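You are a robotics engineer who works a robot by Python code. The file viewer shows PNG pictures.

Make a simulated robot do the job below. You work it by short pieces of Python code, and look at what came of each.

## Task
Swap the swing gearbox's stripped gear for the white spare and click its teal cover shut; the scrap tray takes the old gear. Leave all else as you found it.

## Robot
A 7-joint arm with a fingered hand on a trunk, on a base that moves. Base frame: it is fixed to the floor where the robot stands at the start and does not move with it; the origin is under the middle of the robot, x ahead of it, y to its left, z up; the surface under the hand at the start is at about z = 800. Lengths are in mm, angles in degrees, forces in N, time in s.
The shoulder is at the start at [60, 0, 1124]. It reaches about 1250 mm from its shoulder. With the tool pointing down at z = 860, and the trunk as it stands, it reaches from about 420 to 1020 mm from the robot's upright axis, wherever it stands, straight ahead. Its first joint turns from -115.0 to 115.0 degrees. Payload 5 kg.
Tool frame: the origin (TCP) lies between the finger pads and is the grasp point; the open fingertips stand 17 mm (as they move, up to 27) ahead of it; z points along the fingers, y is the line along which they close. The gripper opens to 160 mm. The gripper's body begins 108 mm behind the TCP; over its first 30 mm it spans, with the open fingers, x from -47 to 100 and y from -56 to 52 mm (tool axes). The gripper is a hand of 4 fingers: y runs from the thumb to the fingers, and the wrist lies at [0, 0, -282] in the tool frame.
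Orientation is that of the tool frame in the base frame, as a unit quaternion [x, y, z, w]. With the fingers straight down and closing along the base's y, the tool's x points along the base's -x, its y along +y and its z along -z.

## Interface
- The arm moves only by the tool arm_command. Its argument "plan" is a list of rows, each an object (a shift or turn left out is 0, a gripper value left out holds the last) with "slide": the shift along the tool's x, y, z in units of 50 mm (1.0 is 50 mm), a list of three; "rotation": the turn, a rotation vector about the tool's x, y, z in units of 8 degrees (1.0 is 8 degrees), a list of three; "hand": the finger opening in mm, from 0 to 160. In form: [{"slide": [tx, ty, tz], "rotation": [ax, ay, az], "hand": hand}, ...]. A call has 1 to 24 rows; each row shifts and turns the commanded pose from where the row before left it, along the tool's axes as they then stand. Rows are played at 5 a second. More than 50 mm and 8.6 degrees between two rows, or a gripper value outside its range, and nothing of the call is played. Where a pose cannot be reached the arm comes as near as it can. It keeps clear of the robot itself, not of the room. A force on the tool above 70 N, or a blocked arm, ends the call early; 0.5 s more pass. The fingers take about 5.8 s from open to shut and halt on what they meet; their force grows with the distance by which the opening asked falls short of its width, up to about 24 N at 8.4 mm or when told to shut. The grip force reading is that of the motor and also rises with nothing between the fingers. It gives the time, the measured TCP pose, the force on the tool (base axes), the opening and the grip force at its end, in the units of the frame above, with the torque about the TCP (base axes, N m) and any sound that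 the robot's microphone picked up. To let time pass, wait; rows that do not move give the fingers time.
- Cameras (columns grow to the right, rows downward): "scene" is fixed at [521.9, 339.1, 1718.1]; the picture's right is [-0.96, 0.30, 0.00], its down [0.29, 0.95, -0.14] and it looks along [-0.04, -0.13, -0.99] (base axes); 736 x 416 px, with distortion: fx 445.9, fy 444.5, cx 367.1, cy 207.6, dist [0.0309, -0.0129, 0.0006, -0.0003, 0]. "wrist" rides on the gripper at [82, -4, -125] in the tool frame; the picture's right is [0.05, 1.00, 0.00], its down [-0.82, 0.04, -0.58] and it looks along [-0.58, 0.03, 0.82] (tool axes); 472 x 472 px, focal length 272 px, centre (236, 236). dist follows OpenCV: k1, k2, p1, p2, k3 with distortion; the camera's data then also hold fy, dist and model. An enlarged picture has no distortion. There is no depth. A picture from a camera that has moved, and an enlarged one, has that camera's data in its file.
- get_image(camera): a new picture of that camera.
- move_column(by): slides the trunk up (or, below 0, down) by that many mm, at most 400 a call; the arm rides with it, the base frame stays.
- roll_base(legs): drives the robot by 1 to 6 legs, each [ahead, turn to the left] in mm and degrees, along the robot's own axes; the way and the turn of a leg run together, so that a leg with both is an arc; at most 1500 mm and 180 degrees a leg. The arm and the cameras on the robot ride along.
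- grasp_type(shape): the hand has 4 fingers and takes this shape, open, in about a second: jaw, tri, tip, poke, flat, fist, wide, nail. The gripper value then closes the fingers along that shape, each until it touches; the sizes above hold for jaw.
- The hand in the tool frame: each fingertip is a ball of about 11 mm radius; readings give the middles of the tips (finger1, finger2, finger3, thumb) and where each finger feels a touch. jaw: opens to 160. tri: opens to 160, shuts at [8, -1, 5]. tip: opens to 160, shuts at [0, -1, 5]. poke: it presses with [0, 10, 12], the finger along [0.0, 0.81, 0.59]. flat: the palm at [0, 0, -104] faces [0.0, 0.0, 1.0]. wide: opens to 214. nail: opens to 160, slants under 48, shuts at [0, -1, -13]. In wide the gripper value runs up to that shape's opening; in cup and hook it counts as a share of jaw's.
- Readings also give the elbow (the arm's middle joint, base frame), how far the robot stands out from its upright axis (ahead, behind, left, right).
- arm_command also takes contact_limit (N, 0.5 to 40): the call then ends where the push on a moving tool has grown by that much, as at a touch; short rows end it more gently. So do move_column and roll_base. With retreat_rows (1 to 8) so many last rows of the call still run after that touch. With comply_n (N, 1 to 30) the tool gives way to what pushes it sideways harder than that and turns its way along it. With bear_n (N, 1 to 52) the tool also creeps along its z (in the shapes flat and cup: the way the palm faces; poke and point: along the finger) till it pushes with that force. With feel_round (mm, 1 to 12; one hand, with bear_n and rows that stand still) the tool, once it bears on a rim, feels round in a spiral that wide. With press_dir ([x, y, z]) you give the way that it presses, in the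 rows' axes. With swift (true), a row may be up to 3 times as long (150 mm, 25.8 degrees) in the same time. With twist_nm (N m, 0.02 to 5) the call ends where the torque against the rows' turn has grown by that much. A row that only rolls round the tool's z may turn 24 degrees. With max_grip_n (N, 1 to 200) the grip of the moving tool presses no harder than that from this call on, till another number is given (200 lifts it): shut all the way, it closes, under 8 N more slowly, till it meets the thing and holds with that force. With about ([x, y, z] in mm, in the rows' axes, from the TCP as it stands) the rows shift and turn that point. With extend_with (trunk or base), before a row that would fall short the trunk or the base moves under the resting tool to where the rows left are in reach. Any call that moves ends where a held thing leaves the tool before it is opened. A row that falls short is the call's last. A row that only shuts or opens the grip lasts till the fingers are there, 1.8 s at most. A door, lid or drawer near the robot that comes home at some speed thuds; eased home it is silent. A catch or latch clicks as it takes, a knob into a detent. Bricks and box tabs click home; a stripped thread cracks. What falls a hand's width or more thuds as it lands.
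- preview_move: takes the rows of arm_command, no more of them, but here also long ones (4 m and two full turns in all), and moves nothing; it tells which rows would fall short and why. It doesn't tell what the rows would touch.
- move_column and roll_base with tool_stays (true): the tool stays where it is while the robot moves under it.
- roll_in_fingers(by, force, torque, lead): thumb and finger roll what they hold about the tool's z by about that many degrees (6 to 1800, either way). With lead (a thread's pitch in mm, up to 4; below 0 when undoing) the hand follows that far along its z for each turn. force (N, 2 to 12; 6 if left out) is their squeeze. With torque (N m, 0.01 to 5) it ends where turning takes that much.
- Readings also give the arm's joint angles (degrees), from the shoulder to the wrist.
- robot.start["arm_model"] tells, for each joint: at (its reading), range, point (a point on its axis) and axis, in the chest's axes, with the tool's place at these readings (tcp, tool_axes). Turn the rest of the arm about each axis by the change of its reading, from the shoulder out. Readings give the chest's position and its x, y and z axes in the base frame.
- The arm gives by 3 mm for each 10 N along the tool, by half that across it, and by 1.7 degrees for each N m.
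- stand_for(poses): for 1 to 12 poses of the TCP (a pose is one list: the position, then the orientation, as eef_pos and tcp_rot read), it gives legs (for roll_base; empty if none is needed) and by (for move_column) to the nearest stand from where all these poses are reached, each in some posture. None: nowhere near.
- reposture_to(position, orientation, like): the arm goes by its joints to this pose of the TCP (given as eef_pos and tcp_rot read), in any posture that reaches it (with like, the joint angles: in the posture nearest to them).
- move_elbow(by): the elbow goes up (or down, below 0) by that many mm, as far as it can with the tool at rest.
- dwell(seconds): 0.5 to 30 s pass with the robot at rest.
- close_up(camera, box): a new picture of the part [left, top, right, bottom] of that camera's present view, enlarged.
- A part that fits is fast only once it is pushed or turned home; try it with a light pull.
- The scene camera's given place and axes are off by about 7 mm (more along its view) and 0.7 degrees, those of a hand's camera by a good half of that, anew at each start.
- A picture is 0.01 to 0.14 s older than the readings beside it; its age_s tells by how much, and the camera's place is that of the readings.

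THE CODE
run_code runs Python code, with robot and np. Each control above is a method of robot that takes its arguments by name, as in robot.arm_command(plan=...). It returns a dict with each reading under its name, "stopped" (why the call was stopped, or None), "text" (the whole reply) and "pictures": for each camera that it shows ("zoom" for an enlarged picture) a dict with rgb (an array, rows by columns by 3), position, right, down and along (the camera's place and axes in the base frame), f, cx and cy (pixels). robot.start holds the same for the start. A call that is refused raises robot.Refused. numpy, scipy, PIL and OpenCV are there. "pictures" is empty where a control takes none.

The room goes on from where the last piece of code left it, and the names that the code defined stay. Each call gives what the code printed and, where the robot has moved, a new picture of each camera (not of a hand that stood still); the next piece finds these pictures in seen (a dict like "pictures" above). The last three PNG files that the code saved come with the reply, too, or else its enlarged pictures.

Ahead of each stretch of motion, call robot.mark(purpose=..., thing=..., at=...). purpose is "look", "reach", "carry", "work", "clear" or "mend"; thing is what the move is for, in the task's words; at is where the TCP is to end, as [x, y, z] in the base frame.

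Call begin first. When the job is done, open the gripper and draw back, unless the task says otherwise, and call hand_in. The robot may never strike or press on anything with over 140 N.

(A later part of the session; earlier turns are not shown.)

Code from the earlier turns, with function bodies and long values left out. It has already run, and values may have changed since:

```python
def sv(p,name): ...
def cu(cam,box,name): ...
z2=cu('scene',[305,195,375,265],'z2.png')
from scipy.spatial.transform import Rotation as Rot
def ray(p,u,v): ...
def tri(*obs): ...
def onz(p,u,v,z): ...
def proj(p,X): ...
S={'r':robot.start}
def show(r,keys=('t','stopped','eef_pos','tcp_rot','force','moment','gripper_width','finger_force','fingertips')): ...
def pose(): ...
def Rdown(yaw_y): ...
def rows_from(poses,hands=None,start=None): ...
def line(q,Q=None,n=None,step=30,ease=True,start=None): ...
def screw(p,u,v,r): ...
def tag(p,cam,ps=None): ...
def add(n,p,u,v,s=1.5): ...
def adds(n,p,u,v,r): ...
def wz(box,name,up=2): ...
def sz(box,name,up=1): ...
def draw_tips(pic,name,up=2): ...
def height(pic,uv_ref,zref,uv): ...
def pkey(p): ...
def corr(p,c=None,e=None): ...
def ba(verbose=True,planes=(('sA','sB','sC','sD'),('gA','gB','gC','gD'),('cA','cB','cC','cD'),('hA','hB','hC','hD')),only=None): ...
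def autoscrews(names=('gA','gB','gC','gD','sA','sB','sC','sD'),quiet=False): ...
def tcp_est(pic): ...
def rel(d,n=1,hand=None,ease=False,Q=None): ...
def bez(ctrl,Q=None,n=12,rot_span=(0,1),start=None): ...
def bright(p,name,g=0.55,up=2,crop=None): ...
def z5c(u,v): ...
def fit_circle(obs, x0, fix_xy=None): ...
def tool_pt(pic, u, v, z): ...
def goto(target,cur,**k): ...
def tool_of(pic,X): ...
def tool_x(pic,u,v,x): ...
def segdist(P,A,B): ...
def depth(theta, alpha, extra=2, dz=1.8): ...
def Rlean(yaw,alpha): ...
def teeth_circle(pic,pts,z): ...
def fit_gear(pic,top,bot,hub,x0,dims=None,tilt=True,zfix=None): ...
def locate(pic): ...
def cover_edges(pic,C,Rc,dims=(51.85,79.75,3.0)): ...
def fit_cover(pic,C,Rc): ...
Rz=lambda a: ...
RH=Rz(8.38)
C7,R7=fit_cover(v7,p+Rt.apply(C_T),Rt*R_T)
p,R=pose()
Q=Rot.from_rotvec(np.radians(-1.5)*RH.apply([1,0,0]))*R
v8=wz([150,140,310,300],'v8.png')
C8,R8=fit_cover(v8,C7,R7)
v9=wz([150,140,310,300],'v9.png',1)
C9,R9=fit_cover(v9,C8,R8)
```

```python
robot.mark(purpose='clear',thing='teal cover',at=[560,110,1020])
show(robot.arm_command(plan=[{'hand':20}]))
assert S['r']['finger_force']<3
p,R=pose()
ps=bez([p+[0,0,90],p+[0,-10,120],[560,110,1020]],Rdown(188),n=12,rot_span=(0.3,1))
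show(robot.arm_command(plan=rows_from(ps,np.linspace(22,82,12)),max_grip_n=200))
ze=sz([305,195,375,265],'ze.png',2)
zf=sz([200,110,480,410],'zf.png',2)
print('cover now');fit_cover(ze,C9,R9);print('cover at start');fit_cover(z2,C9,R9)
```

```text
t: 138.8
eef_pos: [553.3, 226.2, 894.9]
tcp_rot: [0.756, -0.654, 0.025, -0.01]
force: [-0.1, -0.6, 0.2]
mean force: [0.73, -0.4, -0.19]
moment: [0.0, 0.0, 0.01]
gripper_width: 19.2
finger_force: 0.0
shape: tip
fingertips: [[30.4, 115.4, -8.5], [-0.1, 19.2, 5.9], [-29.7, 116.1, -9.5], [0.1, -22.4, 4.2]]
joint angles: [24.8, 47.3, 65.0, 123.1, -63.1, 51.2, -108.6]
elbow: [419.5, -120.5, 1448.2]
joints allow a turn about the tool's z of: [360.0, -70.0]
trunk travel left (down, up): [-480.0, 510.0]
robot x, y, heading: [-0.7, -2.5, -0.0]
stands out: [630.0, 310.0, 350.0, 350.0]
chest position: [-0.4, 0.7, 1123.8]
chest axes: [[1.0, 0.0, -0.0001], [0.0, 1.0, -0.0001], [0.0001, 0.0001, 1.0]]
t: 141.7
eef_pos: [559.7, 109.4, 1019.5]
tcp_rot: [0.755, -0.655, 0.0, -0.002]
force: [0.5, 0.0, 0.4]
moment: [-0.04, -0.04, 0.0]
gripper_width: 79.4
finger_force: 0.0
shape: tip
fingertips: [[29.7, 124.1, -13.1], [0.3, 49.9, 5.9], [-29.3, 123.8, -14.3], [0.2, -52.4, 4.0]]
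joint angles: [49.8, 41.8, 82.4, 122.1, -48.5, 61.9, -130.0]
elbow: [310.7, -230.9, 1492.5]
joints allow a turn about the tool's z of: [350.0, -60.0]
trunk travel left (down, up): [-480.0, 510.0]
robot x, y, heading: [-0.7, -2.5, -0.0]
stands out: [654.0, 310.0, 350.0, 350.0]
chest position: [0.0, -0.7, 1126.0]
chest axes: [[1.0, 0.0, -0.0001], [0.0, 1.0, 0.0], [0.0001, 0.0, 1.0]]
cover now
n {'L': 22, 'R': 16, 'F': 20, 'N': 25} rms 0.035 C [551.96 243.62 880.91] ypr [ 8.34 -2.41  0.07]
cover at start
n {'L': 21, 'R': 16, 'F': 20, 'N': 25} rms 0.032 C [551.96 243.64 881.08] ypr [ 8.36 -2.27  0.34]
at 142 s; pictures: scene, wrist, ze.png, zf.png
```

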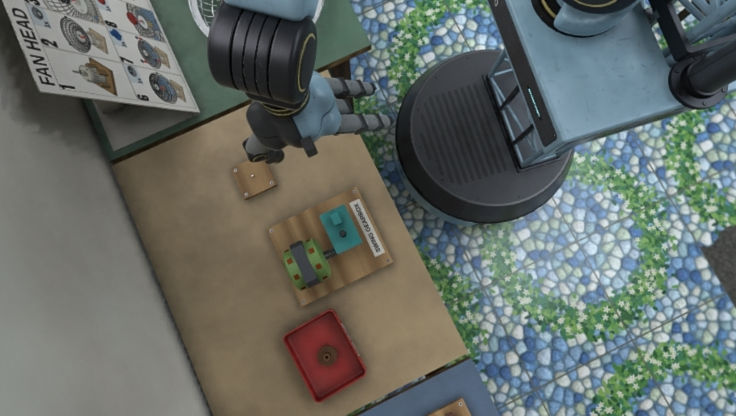

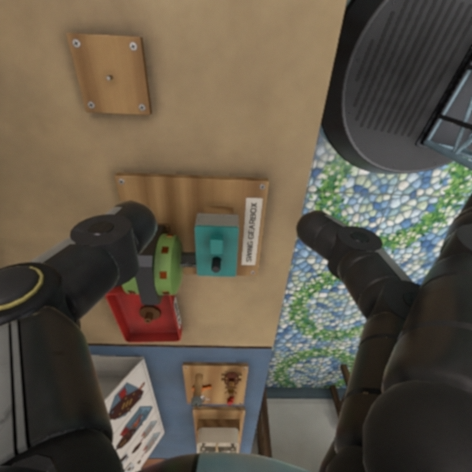

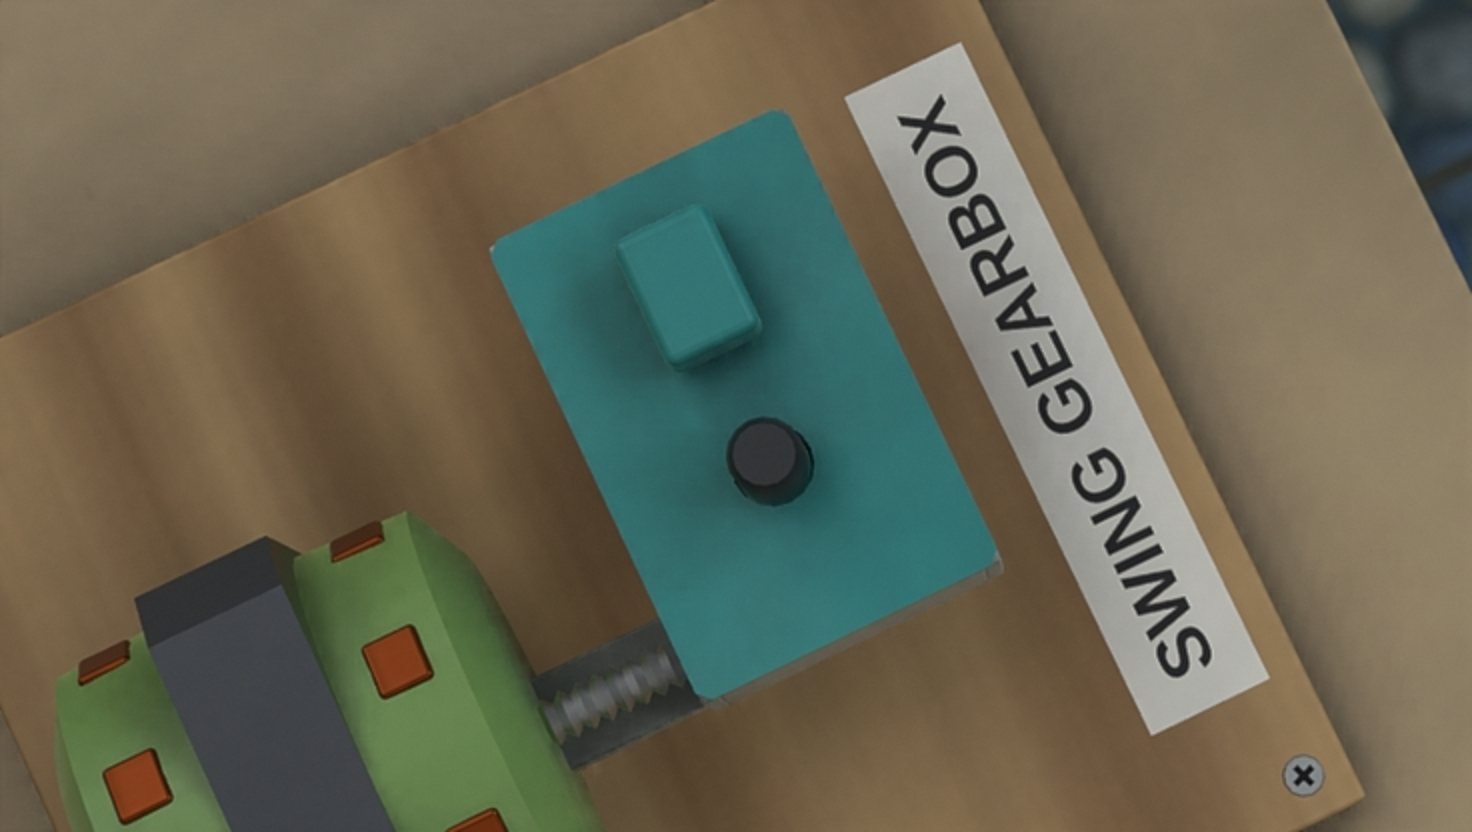

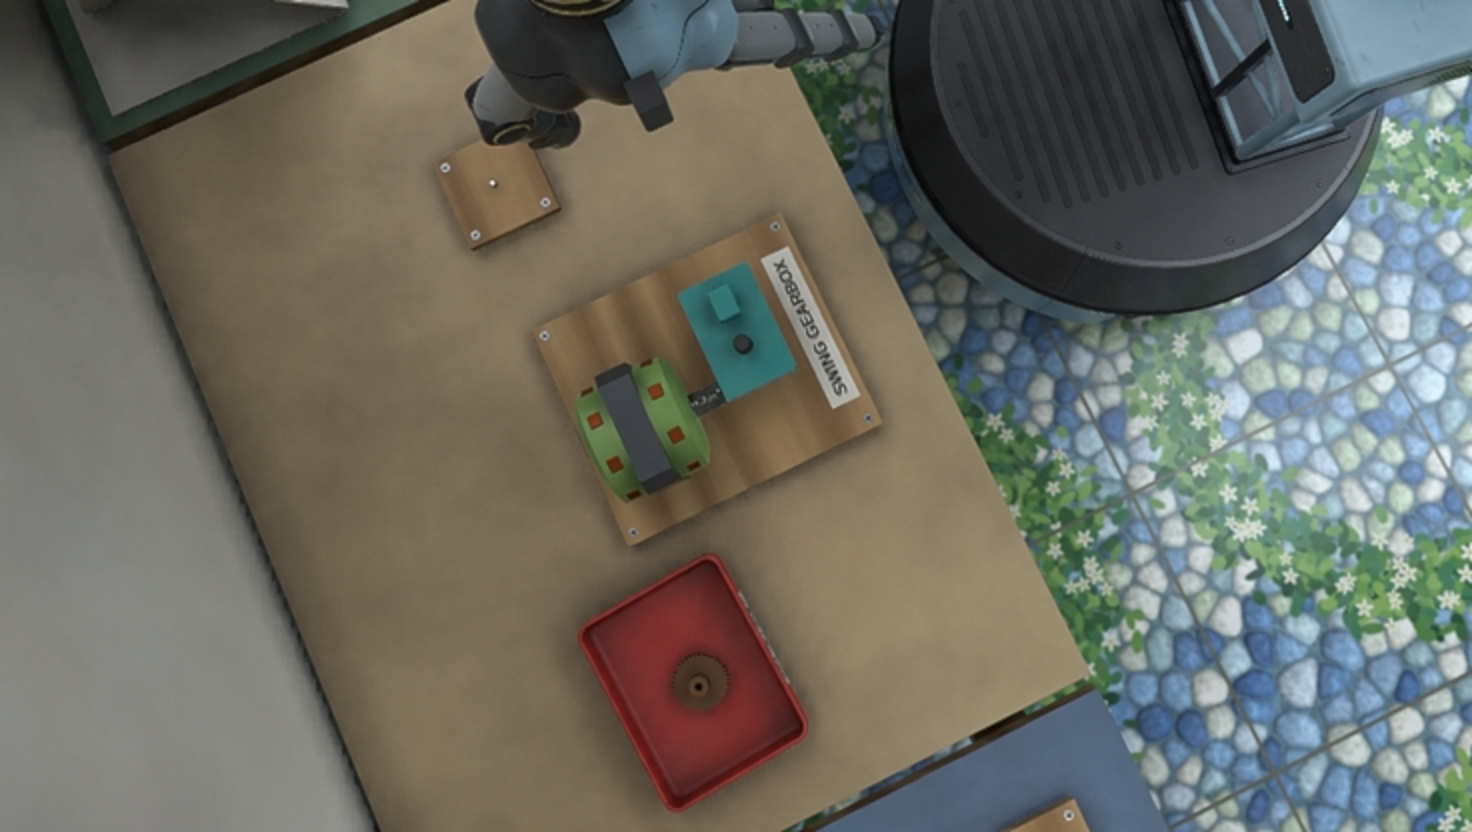

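Request:
hand_in()

```text
Handed in.
```

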